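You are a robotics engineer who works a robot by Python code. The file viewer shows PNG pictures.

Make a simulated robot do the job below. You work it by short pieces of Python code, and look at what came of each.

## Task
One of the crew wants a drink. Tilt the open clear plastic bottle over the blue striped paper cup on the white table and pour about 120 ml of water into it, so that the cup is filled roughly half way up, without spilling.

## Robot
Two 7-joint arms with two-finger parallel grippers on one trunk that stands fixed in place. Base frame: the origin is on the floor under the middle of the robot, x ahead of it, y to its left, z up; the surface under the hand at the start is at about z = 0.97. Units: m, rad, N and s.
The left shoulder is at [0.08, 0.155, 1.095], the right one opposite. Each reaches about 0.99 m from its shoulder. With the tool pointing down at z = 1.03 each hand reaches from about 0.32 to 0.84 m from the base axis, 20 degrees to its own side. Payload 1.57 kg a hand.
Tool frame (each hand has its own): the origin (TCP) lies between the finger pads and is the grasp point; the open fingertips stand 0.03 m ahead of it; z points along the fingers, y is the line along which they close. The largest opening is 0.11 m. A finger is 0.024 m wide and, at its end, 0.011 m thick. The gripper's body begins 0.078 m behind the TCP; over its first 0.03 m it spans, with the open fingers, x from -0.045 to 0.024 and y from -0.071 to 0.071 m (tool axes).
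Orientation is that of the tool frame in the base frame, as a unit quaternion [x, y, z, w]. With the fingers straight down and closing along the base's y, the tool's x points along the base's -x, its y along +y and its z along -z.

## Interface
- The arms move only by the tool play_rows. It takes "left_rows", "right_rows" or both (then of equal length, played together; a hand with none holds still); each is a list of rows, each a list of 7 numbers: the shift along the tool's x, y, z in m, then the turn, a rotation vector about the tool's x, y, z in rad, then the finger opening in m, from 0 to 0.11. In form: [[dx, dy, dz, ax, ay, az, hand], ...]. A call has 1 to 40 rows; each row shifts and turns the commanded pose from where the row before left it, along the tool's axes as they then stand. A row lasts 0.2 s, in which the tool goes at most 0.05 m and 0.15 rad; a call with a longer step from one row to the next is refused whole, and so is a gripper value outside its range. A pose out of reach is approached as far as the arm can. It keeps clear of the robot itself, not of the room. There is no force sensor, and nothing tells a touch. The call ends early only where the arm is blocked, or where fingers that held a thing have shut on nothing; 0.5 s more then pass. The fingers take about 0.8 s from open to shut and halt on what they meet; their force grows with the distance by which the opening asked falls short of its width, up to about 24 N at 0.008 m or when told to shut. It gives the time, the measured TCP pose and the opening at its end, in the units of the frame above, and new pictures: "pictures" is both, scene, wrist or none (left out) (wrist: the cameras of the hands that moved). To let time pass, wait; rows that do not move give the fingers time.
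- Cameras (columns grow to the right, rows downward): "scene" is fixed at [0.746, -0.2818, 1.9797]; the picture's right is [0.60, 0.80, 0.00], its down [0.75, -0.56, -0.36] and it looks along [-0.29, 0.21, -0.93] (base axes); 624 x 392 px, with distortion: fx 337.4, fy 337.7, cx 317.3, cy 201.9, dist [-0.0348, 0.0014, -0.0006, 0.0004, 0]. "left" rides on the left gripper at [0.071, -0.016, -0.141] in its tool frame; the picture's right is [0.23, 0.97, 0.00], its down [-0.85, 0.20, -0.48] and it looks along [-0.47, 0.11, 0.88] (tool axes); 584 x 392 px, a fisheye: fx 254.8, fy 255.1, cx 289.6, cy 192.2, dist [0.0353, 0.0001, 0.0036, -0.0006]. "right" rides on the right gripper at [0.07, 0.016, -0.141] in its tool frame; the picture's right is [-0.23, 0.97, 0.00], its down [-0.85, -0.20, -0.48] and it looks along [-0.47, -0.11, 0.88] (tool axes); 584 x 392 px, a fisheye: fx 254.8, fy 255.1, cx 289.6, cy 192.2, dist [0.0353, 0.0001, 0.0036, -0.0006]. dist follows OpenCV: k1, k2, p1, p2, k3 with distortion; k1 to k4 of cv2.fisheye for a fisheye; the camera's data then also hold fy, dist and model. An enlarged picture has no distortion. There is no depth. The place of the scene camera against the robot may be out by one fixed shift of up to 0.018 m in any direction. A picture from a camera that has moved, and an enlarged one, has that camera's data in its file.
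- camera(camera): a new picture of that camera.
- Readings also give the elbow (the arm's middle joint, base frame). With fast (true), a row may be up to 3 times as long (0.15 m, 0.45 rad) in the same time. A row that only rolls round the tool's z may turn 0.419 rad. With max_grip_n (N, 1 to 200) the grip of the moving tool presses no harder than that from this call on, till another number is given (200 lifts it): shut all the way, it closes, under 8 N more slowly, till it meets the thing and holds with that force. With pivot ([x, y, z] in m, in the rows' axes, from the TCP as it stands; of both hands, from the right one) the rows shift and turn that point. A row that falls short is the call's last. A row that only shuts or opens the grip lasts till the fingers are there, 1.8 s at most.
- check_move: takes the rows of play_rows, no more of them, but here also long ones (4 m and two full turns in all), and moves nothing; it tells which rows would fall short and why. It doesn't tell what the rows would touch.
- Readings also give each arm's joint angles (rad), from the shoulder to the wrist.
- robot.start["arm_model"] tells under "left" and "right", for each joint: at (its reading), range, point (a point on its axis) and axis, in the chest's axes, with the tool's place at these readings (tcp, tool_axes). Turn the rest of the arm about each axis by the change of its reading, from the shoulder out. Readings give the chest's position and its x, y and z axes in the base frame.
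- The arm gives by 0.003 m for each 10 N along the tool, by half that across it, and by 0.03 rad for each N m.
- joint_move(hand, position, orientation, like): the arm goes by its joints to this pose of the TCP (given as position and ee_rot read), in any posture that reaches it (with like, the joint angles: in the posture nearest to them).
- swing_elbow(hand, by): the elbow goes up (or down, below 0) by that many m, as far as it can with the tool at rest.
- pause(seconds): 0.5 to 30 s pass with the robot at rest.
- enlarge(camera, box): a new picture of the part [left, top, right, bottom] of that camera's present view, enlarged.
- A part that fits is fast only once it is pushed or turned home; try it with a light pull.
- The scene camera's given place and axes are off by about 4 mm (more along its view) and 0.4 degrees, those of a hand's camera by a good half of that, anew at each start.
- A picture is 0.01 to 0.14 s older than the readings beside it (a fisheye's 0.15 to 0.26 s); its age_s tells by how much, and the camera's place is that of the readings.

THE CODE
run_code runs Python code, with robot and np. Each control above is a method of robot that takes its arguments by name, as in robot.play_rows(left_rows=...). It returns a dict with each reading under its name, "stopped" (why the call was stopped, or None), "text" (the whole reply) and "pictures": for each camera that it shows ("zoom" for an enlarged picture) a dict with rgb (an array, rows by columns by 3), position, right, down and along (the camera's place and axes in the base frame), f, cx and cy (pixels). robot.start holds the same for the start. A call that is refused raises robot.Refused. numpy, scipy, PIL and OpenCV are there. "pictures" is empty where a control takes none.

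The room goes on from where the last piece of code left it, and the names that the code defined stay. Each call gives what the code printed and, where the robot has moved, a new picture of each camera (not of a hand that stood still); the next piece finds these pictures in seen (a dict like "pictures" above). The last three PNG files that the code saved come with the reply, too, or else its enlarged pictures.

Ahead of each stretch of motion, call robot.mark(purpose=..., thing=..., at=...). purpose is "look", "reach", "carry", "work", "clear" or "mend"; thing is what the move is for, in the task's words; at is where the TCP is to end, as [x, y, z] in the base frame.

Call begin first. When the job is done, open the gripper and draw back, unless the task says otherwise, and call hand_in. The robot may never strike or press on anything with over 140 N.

Request:
begin()

```text
The code runs in /workdir/runs/start0.
clock: 0.0
left_position: [0.4299, 0.0603, 1.3757]
left_ee_rot: [0.0, 1.0, 0.0, -0.001]
left_width: 0.11
left_joint angles: [-0.466, 0.051, 0.007, 1.3, -0.15, 1.859, 0.435]
left_elbow: [0.1344, 0.1899, 1.4847]
right_position: [0.4172, -0.3688, 1.3264]
right_ee_rot: [0.0, 1.0, -0.001, 0.0]
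right_width: 0.11
right_joint angles: [0.346, -0.026, -0.037, 1.384, -0.15, 1.719, -0.408]
right_elbow: [0.1067, -0.2272, 1.4792]
chest position: [0.0815, -0.0011, 1.0947]
chest axes: [[1.0, -0.0002, -0.0022], [0.0002, 1.0, 0.0005], [0.0022, -0.0005, 1.0]]
at 0 s; pictures: scene, right, left
```

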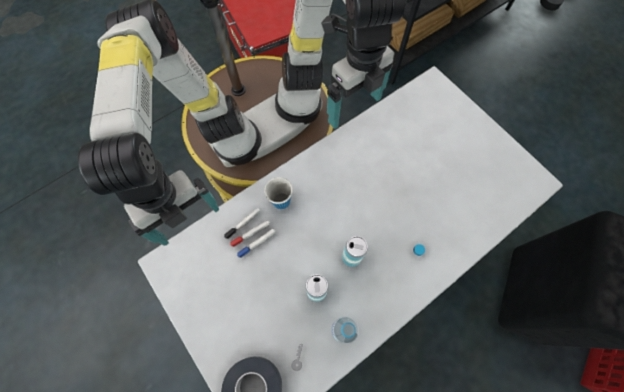

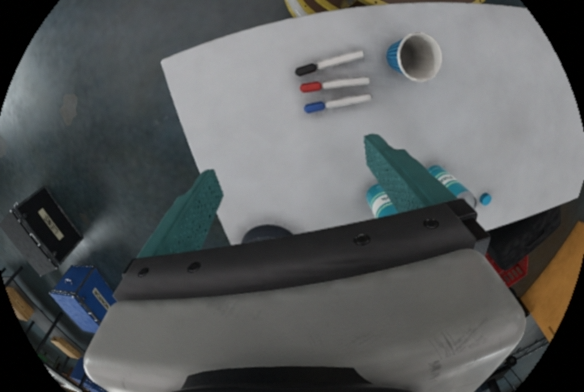

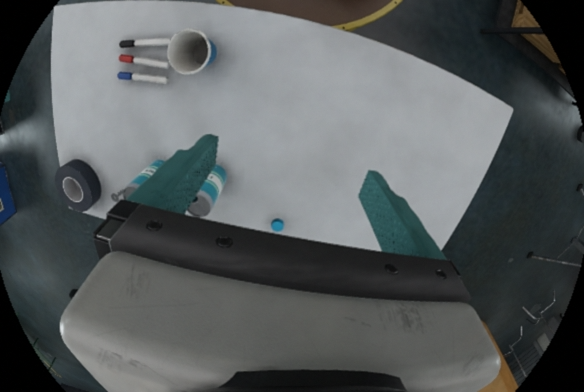

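```python
import json
from PIL import Image
s=robot.start
print(s.keys())
print(s['text'])
print(json.dumps(s['arm_model'],default=lambda o:o.tolist()))
for k,p in s['pictures'].items():
    print(k,{a:b for a,b in p.items() if a!='rgb'})
def enl(cam,box,name):
    r=robot.enlarge(camera=cam,box=box)
    p=r['pictures']['zoom']
    Image.fromarray(p['rgb']).save(name+'.png')
    print(name,p['rgb'].shape,{a:b for a,b in p.items() if a!='rgb'})
    return p
zb=enl('scene',[295,295,399,360],'zb')
zc=enl('scene',[228,162,332,227],'zc')
za=enl('scene',[210,160,450,392],'za')
```

```text
dict_keys(['stopped', 'text', 'clock', 'left_position', 'left_ee_rot', 'left_width', 'left_joint angles', 'left_elbow', 'right_position', 'right_ee_rot', 'right_width', 'right_joint angles', 'right_elbow', 'chest position', 'chest axes', 'pictures', 'arm_model'])
clock: 0.0
left_position: [0.4299, 0.0603, 1.3757]
left_ee_rot: [0.0, 1.0, 0.0, -0.001]
left_width: 0.11
left_joint angles: [-0.466, 0.051, 0.007, 1.3, -0.15, 1.859, 0.435]
left_elbow: [0.1344, 0.1899, 1.4847]
right_position: [0.4172, -0.3688, 1.3264]
right_ee_rot: [0.0, 1.0, -0.001, 0.0]
right_width: 0.11
right_joint angles: [0.346, -0.026, -0.037, 1.384, -0.15, 1.719, -0.408]
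right_elbow: [0.1067, -0.2272, 1.4792]
chest position: [0.0815, -0.0011, 1.0947]
chest axes: [[1.0, -0.0002, -0.0022], [0.0002, 1.0, 0.0005], [0.0022, -0.0005, 1.0]]
{"left": {"at": [-0.46565, 0.05027, 0.00646, 1.30079, -0.14957, 1.85947, 0.43406], "range": [[-2.25147, 2.25147], [-1.46608, 2.05949], [-2.56563, 2.56563], [0.03491, 2.56563], [-2.86234, 2.86234], [-2.00713, 2.00713], [-3.00197, 3.00197]], "point": [[-0.0021, 0.1316, -0.1479], [-0.0024, 0.1556, 0.0002], [0.0026, 0.1717, 0.1167], [0.0486, 0.1919, 0.3893], [0.1377, 0.1568, 0.4578], [0.3432, 0.0614, 0.5259], [0.3434, 0.0614, 0.4559]], "axis": [[-0.0022, 0.1598, 0.9871], [0.4493, 0.8821, -0.1418], [-0.0428, -0.1373, -0.9896], [0.455, 0.8792, -0.1417], [-0.8687, 0.4032, -0.2879], [0.4207, 0.9072, 0.001], [-0.0035, 0.0005, 1.0]], "slides": [false, false, false, false, false, false, false], "tcp": [0.344, 0.0613, 0.2829], "tool_axes": [[-1.0, 0.0002, -0.0035], [0.0002, 1.0, -0.0005], [0.0035, -0.0005, -1.0]]}, "right": {"at": [0.3447, -0.02583, -0.03683, 1.38474, -0.15062, 1.71967, -0.40858], "range": [[-2.25147, 2.25147], [-1.46608, 2.05949], [-2.56563, 2.56563], [0.03491, 2.56563], [-2.86234, 2.86234], [-2.00713, 2.00713], [-3.00197, 3.00197]], "point": [[-0.0021, -0.1306, -0.1477], [-0.0024, -0.1544, 0.0004], [-0.0055, -0.1721, 0.1167], [0.0229, -0.2276, 0.3868], [0.1163, -0.2744, 0.4413], [0.3307, -0.3674, 0.4772], [0.331, -0.3674, 0.4072]], "axis": [[0.0022, 0.1588, -0.9873], [0.3376, 0.9292, 0.1502], [-0.0265, -0.1501, 0.9883], [0.3721, 0.9161, 0.1491], [0.9069, -0.393, 0.1517], [0.3975, 0.9176, 0.0008], [0.0035, -0.0006, -1.0]], "slides": [false, false, false, false, false, false, false], "tcp": [0.3316, -0.3675, 0.2342], "tool_axes": [[-1.0, 0.0002, -0.0035], [0.0002, 1.0, -0.0006], [0.0035, -0.0006, -1.0]]}}
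scene {'position': array([ 0.746 , -0.2818,  1.9797]), 'right': array([0.5991, 0.8007, 0.    ]), 'down': array([ 0.7475, -0.5593, -0.3584]), 'along': array([-0.2869,  0.2147, -0.9336]), 'f': 337.4, 'cx': 317.3, 'cy': 201.9, 'fy': 337.7, 'dist': array([-0.0348,  0.0014, -0.0006,  0.0004,  0.    ]), 'model': 'radial', 'age_s': 0.029}
right {'position': array([ 0.3473, -0.3539,  1.4671]), 'right': array([ 2.271e-01,  9.739e-01, -1.000e-04]), 'down': array([ 0.8552, -0.1994,  0.4784]), 'along': array([ 0.4659, -0.1087, -0.8782]), 'f': 254.8, 'cx': 289.6, 'cy': 192.2, 'fy': 255.1, 'dist': array([ 0.0353,  0.0001,  0.0036, -0.0006]), 'model': 'fisheye', 'age_s': 0.205}
left {'position': array([0.3608, 0.0435, 1.5163]), 'right': array([-2.268e-01,  9.739e-01,  3.000e-04]), 'down': array([0.855 , 0.1989, 0.479 ]), 'along': array([ 0.4664,  0.1089, -0.8779]), 'f': 254.8, 'cx': 289.6, 'cy': 192.2, 'fy': 255.1, 'dist': array([ 0.0353,  0.0001,  0.0036, -0.0006]), 'model': 'fisheye', 'age_s': 0.157}
zb (388, 624, 3) {'position': array([ 0.746 , -0.2818,  1.9797]), 'right': array([0.5991, 0.8007, 0.    ]), 'down': array([ 0.7475, -0.5593, -0.3584]), 'along': array([-0.2869,  0.2147, -0.9336]), 'f': 1977.7, 'cx': 136.1, 'cy': -547.5, 'age_s': 0.029}
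zc (388, 624, 3) {'position': array([ 0.746 , -0.2818,  1.9797]), 'right': array([0.5991, 0.8007, 0.    ]), 'down': array([ 0.7475, -0.5593, -0.3584]), 'along': array([-0.2869,  0.2147, -0.9336]), 'f': 2012.2, 'cx': 535.0, 'cy': 238.0, 'age_s': 0.029}
za (388, 624, 3) {'position': array([ 0.746 , -0.2818,  1.9797]), 'right': array([0.5991, 0.8007, 0.    ]), 'down': array([ 0.7475, -0.5593, -0.3584]), 'along': array([-0.2869,  0.2147, -0.9336]), 'f': 556.9, 'cx': 290.6, 'cy': 69.2, 'age_s': 0.029}
at 0 s; pictures: zb.png, zc.png, za.png
```

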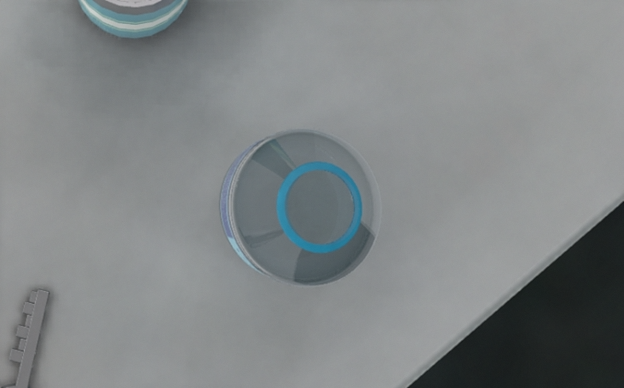

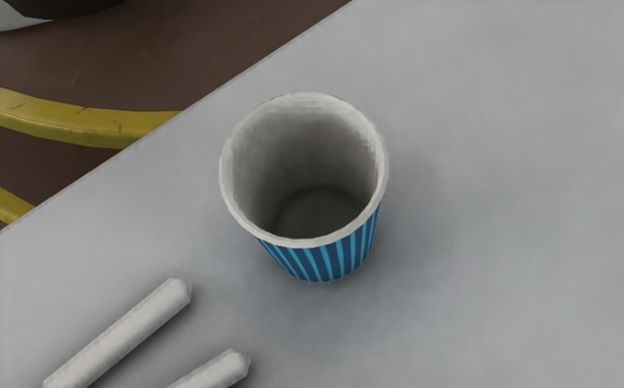

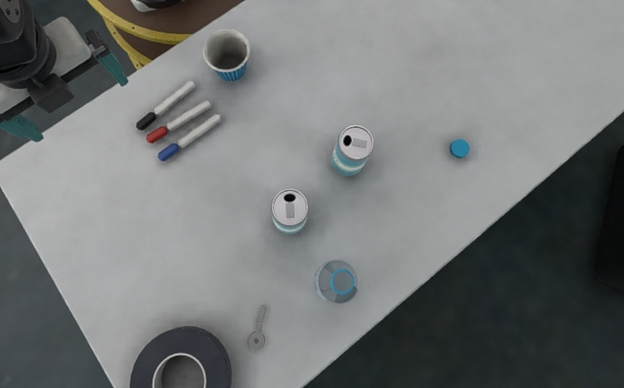

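```python
import cv2
from scipy.spatial.transform import Rotation as Rot
def ray(p,u,v):
    K=np.array([[p['f'],0,p['cx']],[0,p.get('fy',p['f']),p['cy']],[0,0,1]])
    pt=np.array([[[u,v]]],float)
    m=p.get('model')
    if m=='fisheye': x,y=cv2.fisheye.undistortPoints(pt,K,np.array(p['dist']))[0,0]
    elif m=='radial': x,y=cv2.undistortPoints(pt,K,np.array(p['dist']))[0,0]
    else: x,y=(u-p['cx'])/p['f'],(v-p['cy'])/p['f']
    d=x*p['right']+y*p['down']+p['along']
    return np.array(p['position']),d/np.linalg.norm(d)
def onz(p,u,v,z):
    o,d=ray(p,u,v); return o+d*(z-o[2])/d[2]
def proj(p,X):
    X=np.atleast_2d(X).astype(float)-p['position']
    c=np.stack([X@p['right'],X@p['down'],X@p['along']],1)
    K=np.array([[p['f'],0,p['cx']],[0,p.get('fy',p['f']),p['cy']],[0,0,1]])
    m=p.get('model')
    if m=='fisheye':
        r=np.hypot(c[:,0],c[:,1]); th=np.arctan2(r,c[:,2]); k=p['dist']
        td=th*(1+k[0]*th**2+k[1]*th**4+k[2]*th**6+k[3]*th**8)
        return np.stack([K[0,0]*td*c[:,0]/r+K[0,2],K[1,1]*td*c[:,1]/r+K[1,2]],1)
    if m=='radial':
        return cv2.projectPoints(c.reshape(-1,1,3),np.zeros(3),np.zeros(3),K,np.array(p['dist']))[0][:,0]
    return np.stack([p['f']*c[:,0]/c[:,2]+p['cx'],p['f']*c[:,1]/c[:,2]+p['cy']],1)
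def tri(rays):
    A=np.zeros((3,3));b=np.zeros(3)
    for o,d in rays:
        M=np.eye(3)-np.outer(d,d);A+=M;b+=M@o
    X=np.linalg.solve(A,b)
    return X,[np.linalg.norm(np.cross(X-o,d)) for o,d in rays]
np.set_printoptions(precision=4,suppress=True)
S=s['pictures']['scene']
for n,(u,v) in dict(t1=(138,261),t2=(435,67),t3=(562,186),cap=(419,250),bottle=(344,330),can1=(317,290),can2=(353,256),cup=(281,200),key=(298,358),tape=(252,385)).items():
    print(n,onz(S,u,v,0.97))
for z in [0.97,1.1,1.15,1.2]:
    print(z,onz(zb,320,207,z),np.linalg.norm(onz(zb,277,207,z)-onz(zb,363,207,z)),onz(zb,305,207,z),np.linalg.norm(onz(zb,229,207,z)-onz(zb,381,207,z)))
zr=enl('right',[365,22,465,92],'zr')
zl=enl('left',[140,18,240,88],'zl')
zl2=enl('left',[90,140,240,240],'zl2')
```

```text
t1 [ 0.2634 -0.6008  0.97  ]
t2 [0.2633 0.6418 0.97  ]
t3 [0.878  0.6353 0.97  ]
cap [0.7473 0.1046 0.97  ]
bottle [ 0.7894 -0.2205  0.97  ]
can1 [ 0.6557 -0.2153  0.97  ]
can2 [ 0.6406 -0.0681  0.97  ]
cup [ 0.3606 -0.1391  0.97  ]
key [ 0.7708 -0.3665  0.97  ]
tape [ 0.7515 -0.5047  0.97  ]
0.97 [ 0.7969 -0.2103  0.97  ] 0.041022420130857294 [ 0.7926 -0.216   0.97  ] 0.07250474255686416
1.1 [ 0.7904 -0.2195  1.1   ] 0.035740737832143356 [ 0.7866 -0.2245  1.1   ] 0.06316967616843949
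1.15 [ 0.7878 -0.2231  1.15  ] 0.03370932156340729 [ 0.7843 -0.2278  1.15  ] 0.059579266019045465
1.2 [ 0.7853 -0.2266  1.2   ] 0.03167790529467112 [ 0.782 -0.231  1.2  ] 0.05598885586965139
zr (584, 584, 3) {'position': array([ 0.3473, -0.3539,  1.4671]), 'right': array([ 0.2271,  0.9739, -0.0001]), 'down': array([ 0.8552, -0.1994,  0.4784]), 'along': array([ 0.4659, -0.1087, -0.8782]), 'f': 911.2, 'cx': -291.0, 'cy': 908.7, 'age_s': 0.205}
zl (584, 584, 3) {'position': array([0.3608, 0.0435, 1.5163]), 'right': array([-0.2268,  0.9739,  0.0003]), 'down': array([0.855 , 0.1989, 0.479 ]), 'along': array([ 0.4664,  0.1089, -0.8779]), 'f': 1017.2, 'cx': 795.0, 'cy': 975.5, 'age_s': 0.157}
zl2 (584, 584, 3) {'position': array([0.3608, 0.0435, 1.5163]), 'right': array([-0.2268,  0.9739,  0.0003]), 'down': array([0.855 , 0.1989, 0.479 ]), 'along': array([ 0.4664,  0.1089, -0.8779]), 'f': 746.1, 'cx': 730.8, 'cy': 300.2, 'age_s': 0.157}
at 0 s; pictures: zr.png, zl.png, zl2.png
```

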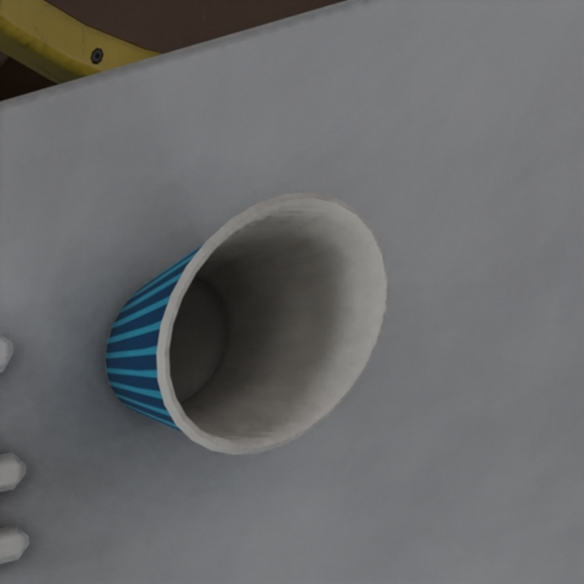

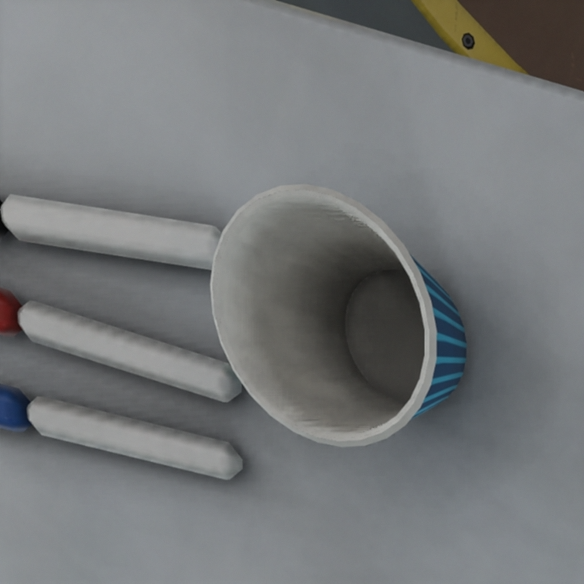

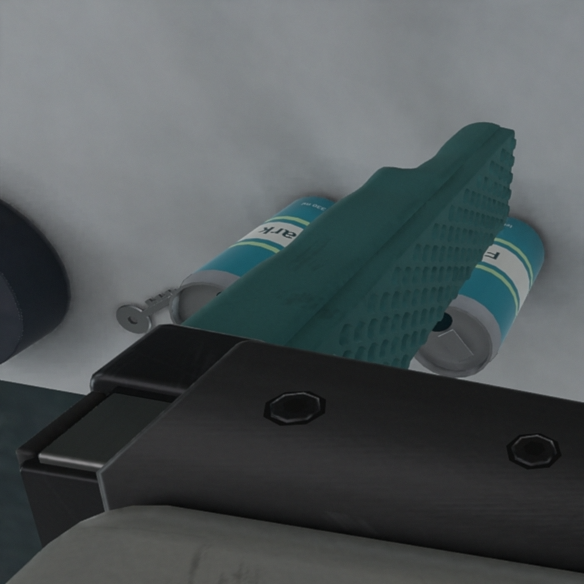

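```python
from scipy.optimize import least_squares
def fitcirc(views,x0,fixz=None):
    def res(x):
        out=[]
        z=x[2] if fixz is None else fixz
        for p,pts in views:
            for u,v in pts:
                q=onz(p,u,v,z); out.append(np.hypot(q[0]-x[0],q[1]-x[1])-x[3])
        return out
    r=least_squares(res,x0); return r.x,np.std(r.fun)
rimr=[(300,194),(386,290),(245,454),(157,355),(200,248),(178,428),(330,411),(360,218)]
riml=[(295,184),(211,290),(345,446),(437,345),(414,260),(417,413),(245,389),(235,212)]
rimc=[(219,168),(389,170),(305,92),(303,248),(257,236),(376,210)]
print(fitcirc([(zr,rimr),(zl,riml)],[.37,-.14,1.06,.04]))
print(fitcirc([(zr,rimr),(zl,riml),(zc,rimc)],[.37,-.14,1.06,.04]))
for z in [1.06,1.07,1.08]:
    print(z,[fitcirc([v],[.37,-.14,z,.04],z)[0] for v in [(zr,rimr),(zl,riml),(zc,rimc)]])
baser=[(107,360),(112,328),(117,396),(130,408)]
basel=[(467,352),(462,325),(460,385),(440,405)]
basec=[(322,282),(297,277),(350,275),(371,250)]
for z in [0.96,0.97,0.98]:
    print(z,[[np.round(onz(p,u,v,z)[:2],4) for u,v in pts] for p,pts in [(zr,baser),(zl,basel),(zc,basec)]])
L=s['pictures']['left'];R=s['pictures']['right']
print('blue marker end',tri([ray(zr,28,543),ray(zl,242,464)]),onz(za,220,117,0.978))
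print('red marker end',tri([ray(zr,25,470),ray(zl,241,386)]),onz(zc,246,357,0.978))
print('key',tri([ray(za,256,341),ray(zl2,133,319)]))
print('corner',tri([ray(S,138,261),ray(R,161,61)]),tri([ray(S,435,67),ray(L,513,109)]))
print('cap',tri([ray(S,419,250),ray(L,278,226)]))
zcan=enl('scene',[290,228,394,308],'zcan')
zb2=enl('scene',[324,312,366,348],'zb2')
```

```text
(array([ 0.3694, -0.1389,  1.0549,  0.0422]), np.float64(0.000254949756590972))
(array([ 0.368 , -0.1392,  1.0574,  0.0418]), np.float64(0.0017766486211161282))
1.06 [array([ 0.3693, -0.1416,  1.0597,  0.0415]), array([ 0.3693, -0.1369,  1.0601,  0.0419]), array([ 0.3653, -0.1399, -0.0721,  0.0421])]
1.07 [array([ 0.3687, -0.1468,  1.07  ,  0.0405]), array([ 0.3691, -0.133 ,  4.4944,  0.0409]), array([ 0.3695, -0.1414,  1.07  ,  0.0416])]
1.08 [array([ 0.3682, -0.152 ,  1.0796,  0.0395]), array([ 0.3689, -0.129 ,  1.0979,  0.04  ]), array([ 0.3736, -0.143 ,  1.08  ,  0.0412])]
0.96 [[array([ 0.3691, -0.164 ]), array([ 0.3564, -0.1614]), array([ 0.3855, -0.1596]), array([ 0.3921, -0.1536])], [array([ 0.3681, -0.1118]), array([ 0.3579, -0.1149]), array([ 0.3823, -0.114 ]), array([ 0.3928, -0.1227])], [array([ 0.3843, -0.1543]), array([ 0.3738, -0.1635]), array([ 0.39  , -0.1399]), array([ 0.385 , -0.1226])]]
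0.97 [[array([ 0.3687, -0.1677]), array([ 0.3563, -0.1652]), array([ 0.3847, -0.1635]), array([ 0.3913, -0.1575])], [array([ 0.368, -0.109]), array([ 0.358, -0.112]), array([ 0.3819, -0.1112]), array([ 0.3923, -0.1197])], [array([ 0.3878, -0.1556]), array([ 0.3775, -0.1646]), array([ 0.3935, -0.1413]), array([ 0.3885, -0.1241])]]
0.98 [[array([ 0.3682, -0.1715]), array([ 0.3561, -0.169 ]), array([ 0.384 , -0.1673]), array([ 0.3904, -0.1615])], [array([ 0.3679, -0.1062]), array([ 0.358 , -0.1092]), array([ 0.3816, -0.1083]), array([ 0.3917, -0.1167])], [array([ 0.3914, -0.1568]), array([ 0.3811, -0.1658]), array([ 0.397 , -0.1427]), array([ 0.3921, -0.1257])]]
blue marker end (array([ 0.4396, -0.2096,  0.9726]), [np.float64(0.0011296506109722362), np.float64(0.0011296506109720863)]) [ 0.4357 -0.2141  0.978 ]
red marker end (array([ 0.4059, -0.209 ,  0.9729]), [np.float64(0.0006763510639698909), np.float64(0.0006763510639697362)]) [ 0.4011 -0.2119  0.978 ]
key (array([ 0.784 , -0.3794,  0.9679]), [np.float64(0.0012752001635098166), np.float64(0.0012752001635096717)])
corner (array([ 0.2642, -0.5992,  0.9686]), [np.float64(0.0022521853859247976), np.float64(0.00225218538592469)]) (array([0.2674, 0.634 , 0.9761]), [np.float64(0.0016991861526833136), np.float64(0.0016991861526830987)])
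cap (array([0.7478, 0.1017, 0.9818]), [np.float64(0.001551360842068472), np.float64(0.0015513608420684724)])
zcan (388, 624, 3) {'position': array([ 0.746 , -0.2818,  1.9797]), 'right': array([0.5991, 0.8007, 0.    ]), 'down': array([ 0.7475, -0.5593, -0.3584]), 'along': array([-0.2869,  0.2147, -0.9336]), 'f': 1626.7, 'cx': 192.3, 'cy': -125.8, 'age_s': 0.029}
zb2 (388, 624, 3) {'position': array([ 0.746 , -0.2818,  1.9797]), 'right': array([0.5991, 0.8007, 0.    ]), 'down': array([ 0.7475, -0.5593, -0.3584]), 'along': array([-0.2869,  0.2147, -0.9336]), 'f': 3570.3, 'cx': 16.7, 'cy': -1169.0, 'age_s': 0.029}
at 0 s; pictures: zcan.png, zb2.png
```

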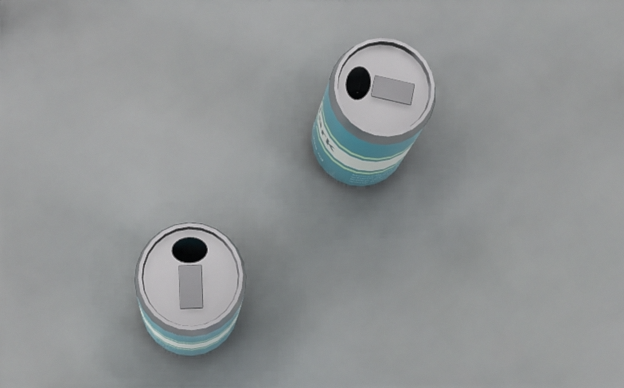

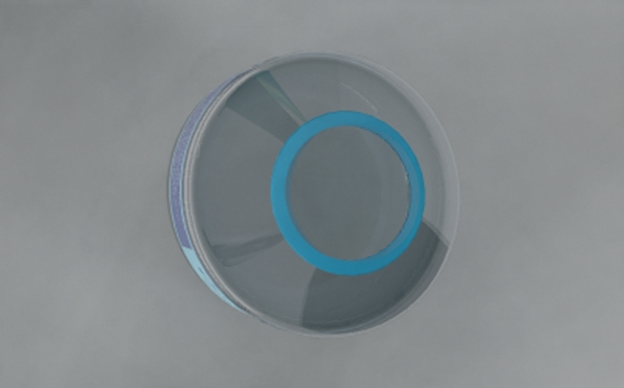

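```python
AM=s['arm_model']['right']
CP=np.array(s['chest position']);CA=np.array(s['chest axes']).T
def fk(q,AM=AM):
    Rm=np.eye(3);t=np.zeros(3);pts=[]
    for i in range(7):
        p=np.array(AM['point'][i]);a=np.array(AM['axis'][i]);a=a/np.linalg.norm(a)
        pts.append(Rm@p+t)
        Ri=Rot.from_rotvec(a*(q[i]-AM['at'][i])).as_matrix()
        t=t+Rm@(p-Ri@p);Rm=Rm@Ri
    tcp=Rm@np.array(AM['tcp'])+t;Rt=Rm@np.array(AM['tool_axes']).T
    return CP+CA@tcp,CA@Rt,np.array([CP+CA@p for p in pts])
lo,hi=np.array(AM['range']).T
def ik(P,Rm,q0,w=0.01):
    def res(q):
        p,r,_=fk(q)
        return np.r_[p-P,0.3*Rot.from_matrix(r@Rm.T).as_rotvec(),w*(q-q0)]
    r=least_squares(res,np.clip(q0,lo+1e-3,hi-1e-3),bounds=(lo,hi))
    return r.x,np.linalg.norm(r.fun[:6])
def grasp_R(yaw,pitch,camtop=True):
    y,p=np.radians([yaw,pitch])
    z=np.array([np.cos(y)*np.cos(p),np.sin(y)*np.cos(p),-np.sin(p)])
    x=np.array([np.cos(y)*np.sin(p),np.sin(y)*np.sin(p),np.cos(p)])*(1 if camtop else -1)
    return np.stack([x,np.cross(z,x),z],1)
def interp(P0,R0,P1,R1,n):
    rv=Rot.from_matrix(R0.T@R1).as_rotvec()
    return [(P0+(P1-P0)*k/n,R0@Rot.from_rotvec(rv*k/n).as_matrix()) for k in range(1,n+1)]
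def follow(path,q):
    e=0
    for P,Rm in path:
        q,er=ik(P,Rm,q);e=max(e,er)
    return q,e
q0=np.array(s['right_joint angles']);P0=np.array(s['right_position']);R0=Rot.from_quat(s['right_ee_rot']).as_matrix()
print(fk(q0)[0])
for z in [1.08,1.09]:
    print('cans',onz(zcan,190,276,z),onz(zcan,383,88,z),np.linalg.norm(onz(zcan,137,276,z)-onz(zcan,244,276,z)))
print('can base',onz(zcan,190,356,.965),onz(zcan,352,186,.965))
print('tape',onz(za,180,380,1.015),onz(za,130,380,1.015),onz(za,180,327,1.015),onz(za,231,375,.965))
B=np.array([0.786,-0.226,1.06]);CUP=np.array([0.3694,-0.1389,1.055])
for top in [True,False]:
  for yaw,pitch in [(60,20),(65,10),(70,20)]:
    Rg=grasp_R(yaw,pitch,top)
    pre=B-0.12*Rg[:,2]
    q,e=follow(interp(P0,R0,pre,Rg,15),q0);print(top,yaw,pitch,'turn',np.degrees(Rot.from_matrix(R0.T@Rg).magnitude()),'\n pre',q,round(e,4))
    q,e=follow(interp(pre,Rg,B,Rg,4),q);print(' grasp',q,round(e,4),fk(q)[2][[3,5]].ravel())
    for py in [yaw]:
        Rp=grasp_R(py,pitch,top);d=np.array([np.cos(np.radians(py)),np.sin(np.radians(py)),0]);left=np.cross([0,0,1],d)
        Pp=CUP-0.11*left+[0,0,0.04]
        q1,e=follow(interp(B,Rg,Pp,Rp,10),q);print(' prepour',q1,round(e,4))
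        Rq=Rot.from_rotvec(-d*np.radians(90)).as_matrix()@Rp
        q2,e=follow(interp(Pp,Rp,Pp,Rq,10),q1);print(' pour',q2,round(e,4),fk(q2)[2][[3,5]].ravel())
zh=enl('scene',[60,110,260,260],'zh')
zh2=enl('scene',[290,0,450,135],'zh2')
```

```text
[ 0.4135 -0.3693  1.3282]
cans [ 0.6552 -0.2154  1.08  ] [ 0.6374 -0.0662  1.08  ] 0.05790000433971472
cans [ 0.6562 -0.2162  1.09  ] [ 0.6386 -0.0686  1.09  ] 0.05725645644219648
can base [ 0.6812 -0.235   0.965 ] [ 0.6601 -0.0934  0.965 ]
tape [ 0.7556 -0.5     1.015 ] [ 0.7098 -0.5612  1.015 ] [ 0.6935 -0.4601  1.015 ] [ 0.7994 -0.4417  0.965 ]
True 60 20 turn 131.70600493336568 
 pre [ 0.5329  0.787  -0.0754  1.1959  1.1613  1.4242  1.0933] 0.0001
 grasp [ 0.3903  0.8646 -0.0345  1.213   1.219   1.2356  1.0726] 0.0 [ 0.3776 -0.3141  1.2976  0.6718 -0.4238  1.1431]
 prepour [ 0.5793  0.1937 -0.1104  2.317   1.189   1.2709  0.5673] 0.0002
 pour [ 0.6781  0.326  -0.0978  2.5656  1.6435  1.4763 -1.4378] 0.0066 [ 0.2027 -0.3159  1.4331  0.2843 -0.3562  1.0952]
True 65 10 turn 131.45799385258474 
 pre [ 0.605   0.9546 -0.0011  1.0305  1.2193  1.5767  1.0599] 0.0001
 grasp [0.4536 0.9739 0.0352 1.106  1.2726 1.3874 1.0215] 0.0001 [ 0.3906 -0.3341  1.2573  0.6848 -0.4429  1.1022]
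 prepour [ 0.6586  0.3251 -0.0316  2.2761  1.213   1.4232  0.4572] 0.0002
 pour [ 0.7673  0.3811  0.0383  2.4087  1.4125  1.4742 -1.3099] 0.0001 [ 0.2107 -0.3347  1.4204  0.3297 -0.3844  1.0951]
True 70 20 turn 124.01237229535589 
 pre [ 0.5595  0.991  -0.0064  0.7826  1.0492  1.6368  1.2395] 0.0002
 grasp [0.4173 0.9855 0.0158 0.9606 1.079  1.4186 1.1632] 0.0001 [ 0.3976 -0.3238  1.2549  0.7079 -0.4406  1.1431]
 prepour [ 0.5856  0.2622 -0.0241  2.2116  1.0844  1.3233  0.6069] 0.0002
 pour [ 0.7294  0.3581  0.021   2.482   1.5266  1.4484 -1.3701] 0.0002 [ 0.2089 -0.3255  1.426   0.3166 -0.3627  1.0952]
False 60 20 turn 89.67338543862434 
 pre [ 0.6771  0.7923  0.1901  1.197   0.995   1.3223 -1.9933] 0.0001
 grasp [ 0.5292  0.8747  0.2227  1.2129  1.0393  1.1278 -2.0138] 0.0 [ 0.3639 -0.3458  1.2899  0.6718 -0.4238  1.1431]
 prepour [ 0.8708  0.1965  0.2082  2.3169  1.1615  1.2135 -2.549 ] 0.0002
 pour [ 1.9115  1.4261  1.6278  2.5656 -0.1395  0.0548 -3.002 ] 0.0066 [-0.0144 -0.5384  1.0927  0.2844 -0.3562  1.0951]
False 65 10 turn 99.55919342301534 
 pre [ 0.7006  0.9615  0.2037  1.0326  1.0739  1.4955 -2.0463] 0.0002
 grasp [ 0.5535  0.9853  0.2379  1.1059  1.1239  1.3001 -2.085 ] 0.0001 [ 0.3794 -0.3579  1.2504  0.6848 -0.4429  1.1022]
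 prepour [ 0.8832  0.3321  0.2246  2.276   1.1804  1.3486 -2.6545] 0.0002
 pour [ 1.8226  1.4617  1.6355  2.409  -0.1421  0.3766 -3.002 ] 0.0024 [ 0.0191 -0.5447  1.0779  0.3297 -0.3844  1.0951]
False 70 20 turn 95.76074620568995 
 pre [ 0.6454  0.9968  0.2277  0.7872  0.8673  1.5682 -1.8573] 0.0004
 grasp [ 0.5189  0.9969  0.2492  0.9606  0.8964  1.3383 -1.9244] 0.0001 [ 0.3873 -0.3476  1.248   0.7079 -0.4406  1.1431]
 prepour [ 0.8494  0.271   0.2748  2.2116  1.044   1.2558 -2.4957] 0.0002
 pour [ 1.8263  1.4425  1.625   2.4824 -0.1415  0.2169 -3.002 ] 0.0032 [ 0.0179 -0.5447  1.0851  0.3165 -0.3626  1.0951]
zh (388, 624, 3) {'position': array([ 0.746 , -0.2818,  1.9797]), 'right': array([0.5991, 0.8007, 0.    ]), 'down': array([ 0.7475, -0.5593, -0.3584]), 'along': array([-0.2869,  0.2147, -0.9336]), 'f': 854.0, 'cx': 718.2, 'cy': 237.6, 'age_s': 0.029}
zh2 (388, 624, 3) {'position': array([ 0.746 , -0.2818,  1.9797]), 'right': array([0.5991, 0.8007, 0.    ]), 'down': array([ 0.7475, -0.5593, -0.3584]), 'along': array([-0.2869,  0.2147, -0.9336]), 'f': 948.9, 'cx': 161.1, 'cy': 576.6, 'age_s': 0.029}
at 0 s; pictures: zh.png, zh2.png
```

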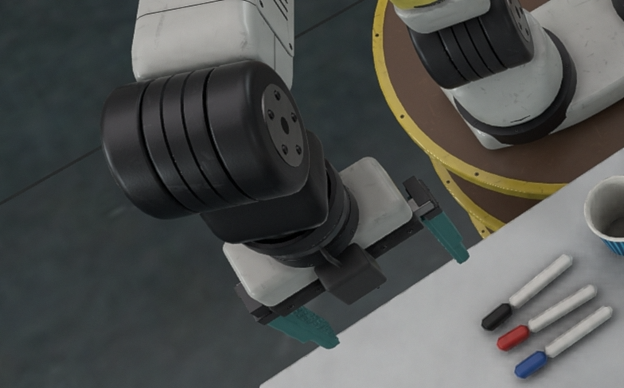

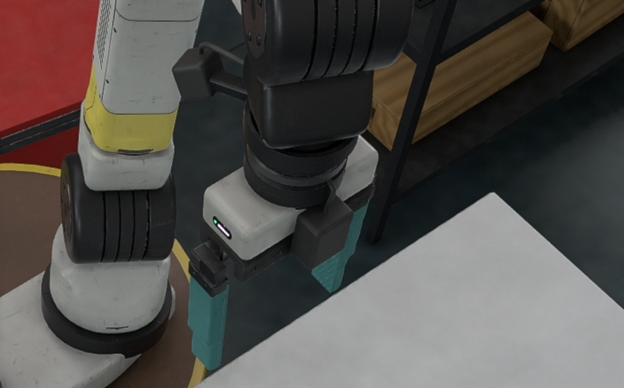

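```python
def mkrows(P,Rm,path,w):
    rows=[]
    ws=np.broadcast_to(w,(len(path),))
    for (P1,R1),wi in zip(path,ws):
        rows.append([*map(float,Rm.T@(P1-P)),*map(float,Rot.from_matrix(Rm.T@R1).as_rotvec()),float(wi)]);P,Rm=P1,R1
    return rows
def ease(n,a=0.25):
    t=np.linspace(0,1,2001);v=np.minimum(1,np.minimum(t,1-t)/a);v=np.sin(v*np.pi/2)
    c=np.cumsum(v);c=(c-c[0])/(c[-1]-c[0]);return np.interp(np.arange(1,n+1)/n,t,c)
def bez(ctrl,us):
    from math import comb
    ctrl=np.array(ctrl);n=len(ctrl)-1;t=np.linspace(0,1,500)
    c=sum(comb(n,i)*((1-t)**(n-i)*t**i)[:,None]*ctrl[i] for i in range(n+1))
    l=np.r_[0,np.cumsum(np.linalg.norm(np.diff(c,axis=0),axis=1))];l/=l[-1]
    return np.stack([np.interp(us,l,c[:,k]) for k in range(3)],1)
def slerp(Ra,Rb,u): return Ra@Rot.from_rotvec(Rot.from_matrix(Ra.T@Rb).as_rotvec()*u).as_matrix()
def boxpts(x,y,z,n=6):
    return np.array(np.meshgrid(np.linspace(*x,n),np.linspace(*y,n),np.linspace(*z,n))).reshape(3,-1).T
def handpts(w):
    return np.vstack([boxpts((-.012,.012),(w/2,w/2+.016),(-.078,.03)),boxpts((-.012,.012),(-w/2-.016,-w/2),(-.078,.03)),boxpts((-.045,.024),(-.071,.071),(-.14,-.078)),boxpts((-.085,.095),(-.03,.035),(-.17,-.11)),boxpts((-.05,.05),(-.05,.05),(-.2,-.14)),boxpts((-.065,.065),(-.065,.065),(-.29,-.2))])
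OBS=dict(can1=(.657,-.215,.034,1.09),can2=(.639,-.067,.034,1.09),tape=(.755,-.505,.08,1.02),cup=(.3694,-.1389,.043,1.056),bottle=(.786,-.226,.034,1.22),table=(.5,0,2,.985))
def clear(path,pts,skip=()):
    out={}
    for n,(x,y,r,z) in OBS.items():
        if n in skip: continue
        m=9
        for P,Rm in path:
            W=P+pts@Rm.T
            a=np.hypot(W[:,0]-x,W[:,1]-y)-r;b=W[:,2]-z
            m=min(m,np.min(np.hypot(np.maximum(a,0),np.maximum(b,0))+np.minimum(np.maximum(a,b),0)))
        out[n]=round(float(m),3)
    return out
Rg=grasp_R(68,15);B=np.array([0.786,-0.225,1.07]);pre=B-0.13*Rg[:,2]
us=ease(20)
ps=bez([P0,[0.6,-0.40,1.24],pre-0.07*Rg[:,2]+[0,0,0.01],pre],us)
path=[(p,slerp(R0,Rg,u)) for p,u in zip(ps,us)]
rows=mkrows(P0,R0,path,0.11)
print(np.abs(np.linalg.norm(np.array(rows)[:,:3],axis=1)).max(),np.linalg.norm(np.array(rows)[:,3:6],axis=1).max())
print(clear(path,handpts(.11)),clear(interp(pre,Rg,B,Rg,8),handpts(.11)))
print(robot.check_move(right_rows=rows+[[0,0,.13,0,0,0,.11]])['text'])
```

```text
0.024956907737604995 0.13585397793548246
{'can1': 0.044, 'can2': 0.19, 'tape': 0.03, 'cup': 0.268, 'bottle': 0.073, 'table': 0.065} {'can1': 0.018, 'can2': 0.104, 'tape': 0.016, 'cup': 0.305, 'bottle': 0.021, 'table': 0.031}
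right hand would fall short: row 7, 8, 9, 10, 11, 12, 13, 14, 15 (row 7: joint 6 at its end (1 is at the shoulder); short by 0.01 m and 0.052 rad; another posture of the arm reaches the last pose)
at 0 s; pictures: scene
```

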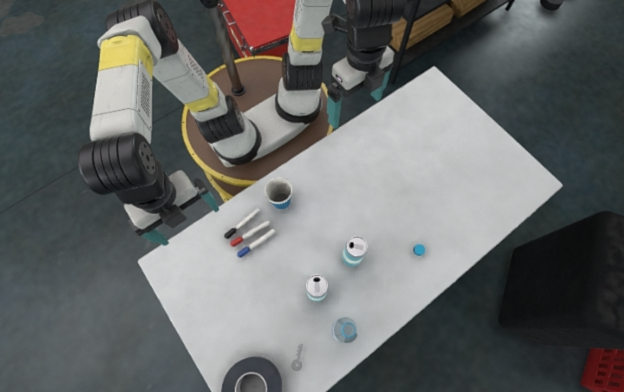

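```python
def jpath(P0,R0,q0,P1,R1,q1,us):
    a=fk(q0);b=fk(q1);out=[]
    ea=Rot.from_matrix(R0@a[1].T).as_rotvec();eb=Rot.from_matrix(R1@b[1].T).as_rotvec()
    for u in us:
        p,r,_=fk(q0+(q1-q0)*u)
        out.append((p+(1-u)*(P0-a[0])+u*(P1-b[0]),(Rot.from_rotvec((1-u)*ea+u*eb)*Rot.from_matrix(r)).as_matrix()))
    return out
qp,e=ik(pre,Rg,np.array([0.56,0.95,-0.03,0.9,1.1,1.6,1.15]),0.003);print(qp,e)
path=jpath(P0,R0,q0,pre,Rg,qp,ease(20))
rows=mkrows(P0,R0,path,0.11)
print(np.array([p for p,_ in path])[::2])
print(np.abs(np.linalg.norm(np.array(rows)[:,:3],axis=1)).max(),np.linalg.norm(np.array(rows)[:,3:6],axis=1).max())
print(clear(path,handpts(.11)))
print(robot.check_move(right_rows=rows+[[0,0,.13,0,0,0,.11]])['text'])
```

```text
[ 0.5903  0.9688 -0.0105  0.8714  1.1335  1.6348  1.1814] 6.333149971822489e-06
[[ 0.4211 -0.3676  1.3243]
 [ 0.4496 -0.3593  1.3087]
 [ 0.4941 -0.3468  1.2833]
 [ 0.5393 -0.3354  1.2562]
 [ 0.5822 -0.3267  1.2294]
 [ 0.6223 -0.3217  1.2026]
 [ 0.6596 -0.3208  1.1759]
 [ 0.6934 -0.3247  1.1488]
 [ 0.7216 -0.333   1.1226]
 [ 0.737  -0.3403  1.1059]]
0.02745173219502877 0.146953978363343
{'can1': 0.04, 'can2': 0.184, 'tape': 0.03, 'cup': 0.242, 'bottle': 0.042, 'table': 0.065}
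every row is in reach
at 0 s; pictures: scene
```

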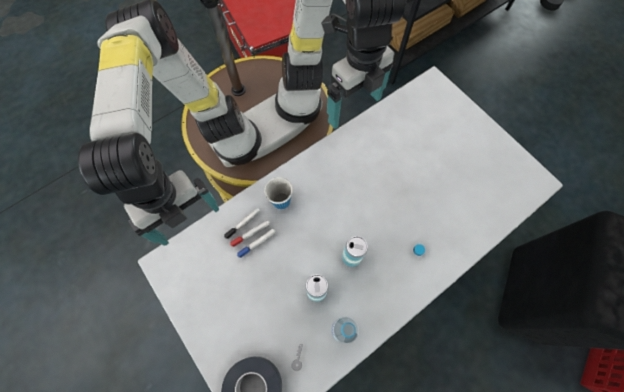

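```python
us=ease(21)
path=[(p+np.array([0,-0.03,0])*np.sin(np.pi*u),r) for (p,r),u in zip(jpath(P0,R0,q0,pre,Rg,qp,us),us)]
cmd=[P0,R0]
def go(path,w,**kw):
    global cmd,last
    rows=mkrows(cmd[0],cmd[1],path,w)
    last=robot.play_rows(right_rows=rows,**kw)
    cmd=[path[-1][0],path[-1][1]]
    P=np.array(last['right_position']);Rm=Rot.from_quat(last['right_ee_rot']).as_matrix()
    print('t',last['clock'],'stopped',last['stopped'],'P',P,'err',P-cmd[0],np.degrees(Rot.from_matrix(Rm@cmd[1].T).as_rotvec()),'w',last['right_width'],'q',last['right_joint angles'])
    return last
t=robot.check_move(right_rows=mkrows(P0,R0,path,0.11))['text'];print(t,clear(path,handpts(.11)))
if 'every row' in t:
    robot.mark(purpose='reach',thing='open clear plastic bottle',at=[float(v) for v in pre])
    go(path,0.11)
```

```text
every row is in reach {'can1': 0.044, 'can2': 0.19, 'tape': 0.03, 'cup': 0.261, 'bottle': 0.06, 'table': 0.065}
t 5.4 stopped None P [ 0.7364 -0.3408  1.1045] err [-0.0026  0.0006  0.0009] [ 0.2525  0.0498 -0.2305] w 0.11 q [0.597, 0.941, -0.005, 0.92, 1.133, 1.627, 1.164]
at 5 s; pictures: scene, right
```

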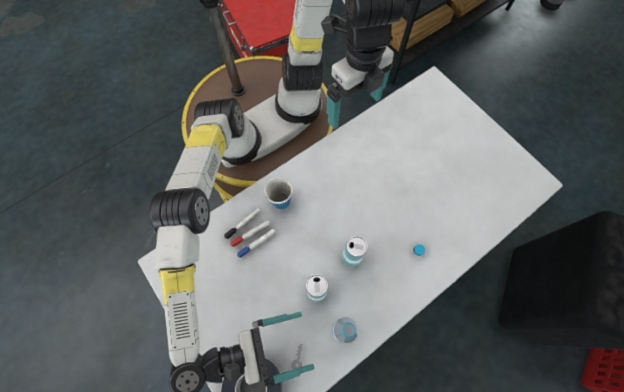

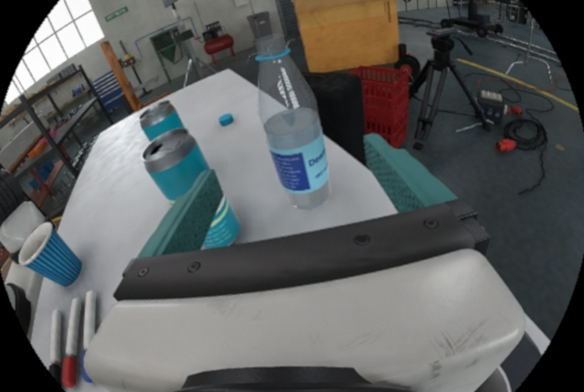

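```python
R1=seen['right'];print({a:b for a,b in R1.items() if a!='rgb'})
b1=enl('right',[195,22,390,217],'b1')
b2=enl('right',[230,22,330,122],'b2')
b3=enl('right',[240,97,360,217],'b3')
```

```text
{'position': array([ 0.7074, -0.4574,  1.2083]), 'right': array([ 0.8789, -0.4216, -0.223 ]), 'down': array([-0.4443, -0.554 , -0.704 ]), 'along': array([ 0.1734,  0.7179, -0.6743]), 'f': 254.8, 'cx': 289.6, 'cy': 192.2, 'fy': 255.1, 'dist': array([ 0.0353,  0.0001,  0.0036, -0.0006]), 'model': 'fisheye', 'age_s': 0.205}
b1 (584, 584, 3) {'position': array([ 0.7074, -0.4574,  1.2083]), 'right': array([ 0.8789, -0.4216, -0.223 ]), 'down': array([-0.4443, -0.554 , -0.704 ]), 'along': array([ 0.1734,  0.7179, -0.6743]), 'f': 625.4, 'cx': 282.1, 'cy': 515.3, 'age_s': 0.205}
b2 (584, 584, 3) {'position': array([ 0.7074, -0.4574,  1.2083]), 'right': array([ 0.8789, -0.4216, -0.223 ]), 'down': array([-0.4443, -0.554 , -0.704 ]), 'along': array([ 0.1734,  0.7179, -0.6743]), 'f': 1156.6, 'cx': 344.3, 'cy': 909.7, 'age_s': 0.205}
b3 (584, 584, 3) {'position': array([ 0.7074, -0.4574,  1.2083]), 'right': array([ 0.8789, -0.4216, -0.223 ]), 'down': array([-0.4443, -0.554 , -0.704 ]), 'along': array([ 0.1734,  0.7179, -0.6743]), 'f': 1165.6, 'cx': 239.5, 'cy': 466.2, 'age_s': 0.205}
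at 5 s; pictures: b1.png, b2.png, b3.png
```

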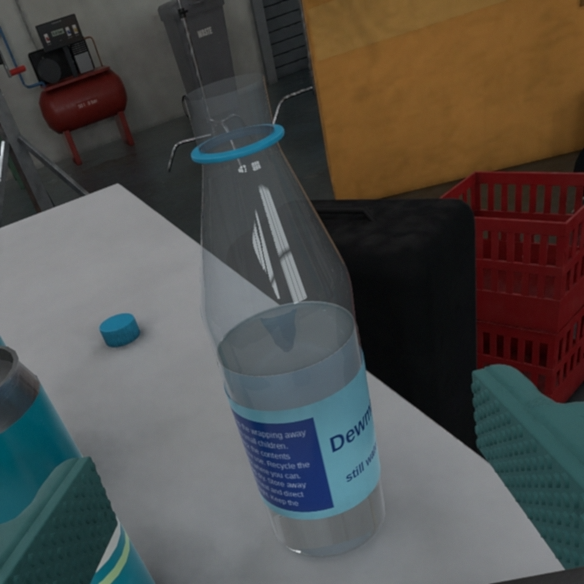

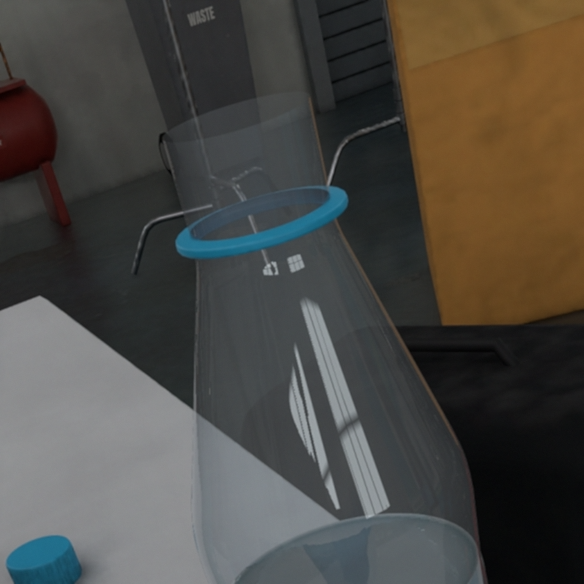

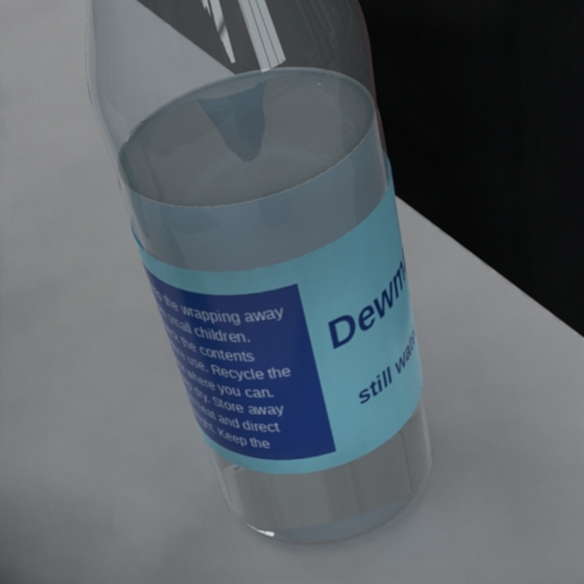

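```python
print('ring',tri([ray(b2,262,222),ray(zb2,348,193)]))
ring2=[(176,245),(348,199),(265,249),(255,195),(200,258),(325,224)]
ringS=[(271,193),(425,193),(348,111),(348,275)]
print(fitcirc([(zb2,ringS)],[.786,-.225,1.16,.017],1.155))
wat=[(119,160),(376,108),(200,206),(290,187),(345,156),(290,68),(200,88),(145,120),(140,193),(345,77)]
for z in [1.06,1.065,1.07,1.075]: print('water',z,fitcirc([(b3,wat)],[.786,-.225,z,.03],z))
labb=[(222,458),(255,472),(295,474),(350,461),(400,430),(421,392)]
for z in [.99,1.0,1.01]: print('label bottom',z,fitcirc([(b3,labb)],[.786,-.225,z,.03],z))
bas=[(250,528),(275,540),(310,544),(360,535),(400,513),(425,485)]
for z in [.96,.965,.97]: print('base',z,fitcirc([(b3,bas)],[.786,-.225,z,.03],z))
def prof(p,u,v,ax):
    o,d=ray(p,u,v);t=((ax-o[:2])@d[:2])/(d[:2]@d[:2]);X=o+t*d
    dd=X[:2]-ax
    return round(float(np.sign(d[1]*dd[0]-d[0]*dd[1])*np.linalg.norm(dd)),4),round(float(X[2]),4)
ax=np.array([0.787,-0.223])
for n,p,pts in [('top',b2,[(164,136),(311,95)]),('ring',b2,[(176,245),(348,199)]),('neck',b2,[(184,222),(328,180),(196,263),(337,222)]),('sh',b2,[(194,350),(395,330),(193,440),(440,410),(193,520),(466,460),(205,570),(477,520)]),('body',b3,[(86,80),(370,40),(100,135),(379,100),(131,228),(389,160),(165,320),(405,275),(208,440),(422,390),(232,505),(432,460)])]:
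    print(n,[prof(p,u,v,ax) for u,v in pts])
```

```text
ring (array([ 0.788 , -0.2238,  1.1563]), [np.float64(0.000643136714157023), np.float64(0.0006431367141571311)])
(array([ 0.7874, -0.2234,  1.1573,  0.0166]), np.float64(3.700862824129101e-05))
water 1.06 (array([ 0.8028, -0.1835,  1.0807,  0.0349]), np.float64(0.000266752887517174))
water 1.065 (array([ 0.7995, -0.1927,  1.065 ,  0.0337]), np.float64(0.00025775919609861633))
water 1.07 (array([ 0.7963, -0.2019,  1.0283,  0.0325]), np.float64(0.0002487655049736714))
water 1.075 (array([ 0.7931, -0.2112, -0.2758,  0.0314]), np.float64(0.0002397718135522488))
label bottom 0.99 (array([ 0.7931, -0.2098,  0.99  ,  0.0335]), np.float64(0.00015831292589192522))
label bottom 1.0 (array([ 0.7892, -0.2212,  1.    ,  0.032 ]), np.float64(0.00015106084498858866))
label bottom 1.01 (array([ 0.7853, -0.2325,  0.9796,  0.0304]), np.float64(0.00014380876420609195))
base 0.96 (array([ 0.7936, -0.2095,  0.9649,  0.0329]), np.float64(0.00010889198659899803))
base 0.965 (array([ 0.7919, -0.2145,  0.965 ,  0.0323]), np.float64(0.00010669923599426874))
base 0.97 (array([ 0.7902, -0.2195,  0.975 ,  0.0316]), np.float64(0.00010450648559988979))
top [(-0.0114, 1.1736), (0.0156, 1.1732)]
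ring [(-0.0148, 1.1568), (0.0184, 1.1562)]
neck [(-0.0122, 1.16), (0.0155, 1.16), (-0.0121, 1.1529), (0.0156, 1.153)]
sh [(-0.0173, 1.1384), (0.0225, 1.1319), (-0.0229, 1.122), (0.0287, 1.1147), (-0.0281, 1.1061), (0.0323, 1.1033), (-0.0291, 1.0945), (0.0327, 1.0895)]
body [(-0.0288, 1.1049), (0.0331, 1.0972), (-0.0297, 1.092), (0.033, 1.083), (-0.0298, 1.0675), (0.0332, 1.0678), (-0.0292, 1.0395), (0.0327, 1.0349), (-0.0285, 0.9968), (0.0325, 0.9963), (-0.0279, 0.97), (0.0322, 0.9692)]
at 5 s; pictures: none, as the robot has not moved
```

```python
def meas(r=None):
    r=r or last
    return [np.array(r['right_position']),Rot.from_quat(r['right_ee_rot']).as_matrix()]
cmd=meas()
BAX=np.array([0.7885,-0.2235])
G=np.r_[BAX,1.072]
path=[(cmd[0]+(G-cmd[0])*u,slerp(cmd[1],Rg,u)) for u in ease(8,0.35)]
print(clear(path,handpts(.1)))
robot.mark(purpose='reach',thing='open clear plastic bottle',at=[float(v) for v in G])
go(path,np.linspace(0.107,0.09,8))
if last['stopped'] is None and np.linalg.norm(meas()[0]-G)<0.004:
    go([tuple(cmd)],0.0,max_grip_n=18)
```

```text
{'can1': 0.023, 'can2': 0.109, 'tape': 0.017, 'cup': 0.306, 'bottle': 0.015, 'table': 0.033}
t 7.5 stopped None P [ 0.7879 -0.2239  1.0706] err [-0.0006 -0.0004 -0.0014] [0.0917 0.0765 0.1824] w 0.09 q [0.436, 0.962, 0.038, 1.028, 1.161, 1.408, 1.117]
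t 9.2 stopped None P [ 0.7882 -0.2241  1.0719] err [-0.0003 -0.0006 -0.0001] [ 0.0672 -0.0497  0.0855] w 0.0583 q [0.436, 0.96, 0.038, 1.03, 1.161, 1.407, 1.115]
at 9 s; pictures: scene, right
```

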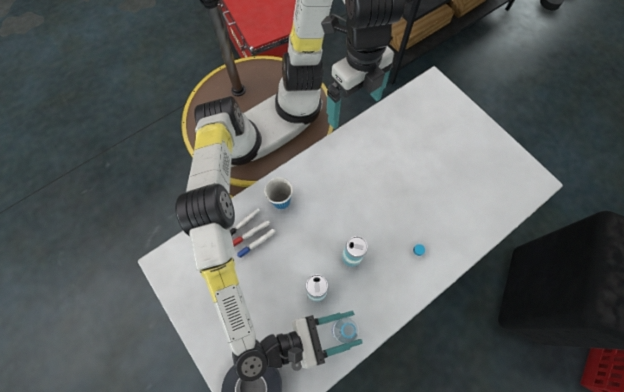

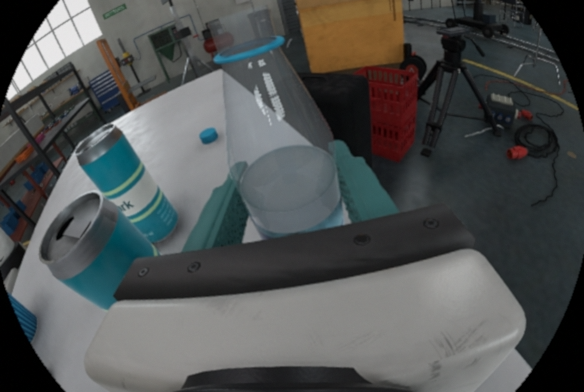

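```python
Gm=meas()
g1=enl('right',[190,0,310,120],'g1')
g2=enl('right',[215,115,365,265],'g2')
g3=enl('scene',[295,295,399,360],'g3')
# bottle model (inner)
hz=np.array([0.002,0.027,0.067,0.10,0.12,0.127,0.135,0.145,0.152,0.162,0.168,0.183,0.204])
hr=np.array([0.030,0.0305,0.031,0.0312,0.0312,0.031,0.030,0.027,0.0247,0.0207,0.019,0.0138,0.0136])-0.001
def vol_below(tilt,c,hr=hr):
    zz=np.linspace(hz[0],hz[-1],2000);r=np.interp(zz,hz,hr);t=np.radians(tilt)
    # height = z cos t + x sin t
    x=np.clip((c-zz*np.cos(t))/max(np.sin(t),1e-6),-r,r)
    A=r*r*np.arccos(-x/r)+x*np.sqrt(r*r-x*x)
    return A.mean()*(hz[-1]-hz[0])*1e6
def keep(tilt,head=0,hr=hr):
    t=np.radians(tilt);return vol_below(tilt,hz[-1]*np.cos(t)-hr[-1]*np.sin(t)+head,hr)
print('V0',vol_below(0,0.1117),'full',vol_below(0,1))
for t in range(66,94,2): print(t,[round(keep(t,h)) for h in (0,.001,.002,.004,.006)])
```

```text
g1 (584, 584, 3) {'position': array([ 0.7589, -0.339 ,  1.1764]), 'right': array([ 0.8829, -0.4161, -0.2176]), 'down': array([-0.4375, -0.5604, -0.7032]), 'along': array([ 0.1706,  0.7161, -0.6768]), 'f': 863.9, 'cx': 466.6, 'cy': 834.8, 'age_s': 0.187}
g2 (584, 584, 3) {'position': array([ 0.7589, -0.339 ,  1.1764]), 'right': array([ 0.8829, -0.4161, -0.2176]), 'down': array([-0.4375, -0.5604, -0.7032]), 'along': array([ 0.1706,  0.7161, -0.6768]), 'f': 938.3, 'cx': 290.2, 'cy': 300.7, 'age_s': 0.187}
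g3 (388, 624, 3) {'position': array([ 0.746 , -0.2818,  1.9797]), 'right': array([0.5991, 0.8007, 0.    ]), 'down': array([ 0.7475, -0.5593, -0.3584]), 'along': array([-0.2869,  0.2147, -0.9336]), 'f': 1977.7, 'cx': 136.1, 'cy': -547.5, 'age_s': 0.045}
V0 305.82528514958057 full 452.2170001893058
66 [421, 424, 427, 433, 439]
68 [413, 417, 421, 428, 434]
70 [404, 408, 412, 420, 428]
72 [392, 397, 402, 411, 420]
74 [377, 383, 389, 399, 410]
76 [357, 364, 371, 384, 396]
78 [331, 340, 348, 363, 378]
80 [297, 307, 316, 334, 352]
82 [259, 269, 279, 298, 318]
84 [219, 229, 239, 259, 280]
86 [178, 188, 198, 219, 239]
88 [138, 148, 158, 178, 198]
90 [100, 109, 119, 138, 158]
92 [65, 74, 82, 100, 119]
at 9 s; pictures: g1.png, g2.png, g3.png
```

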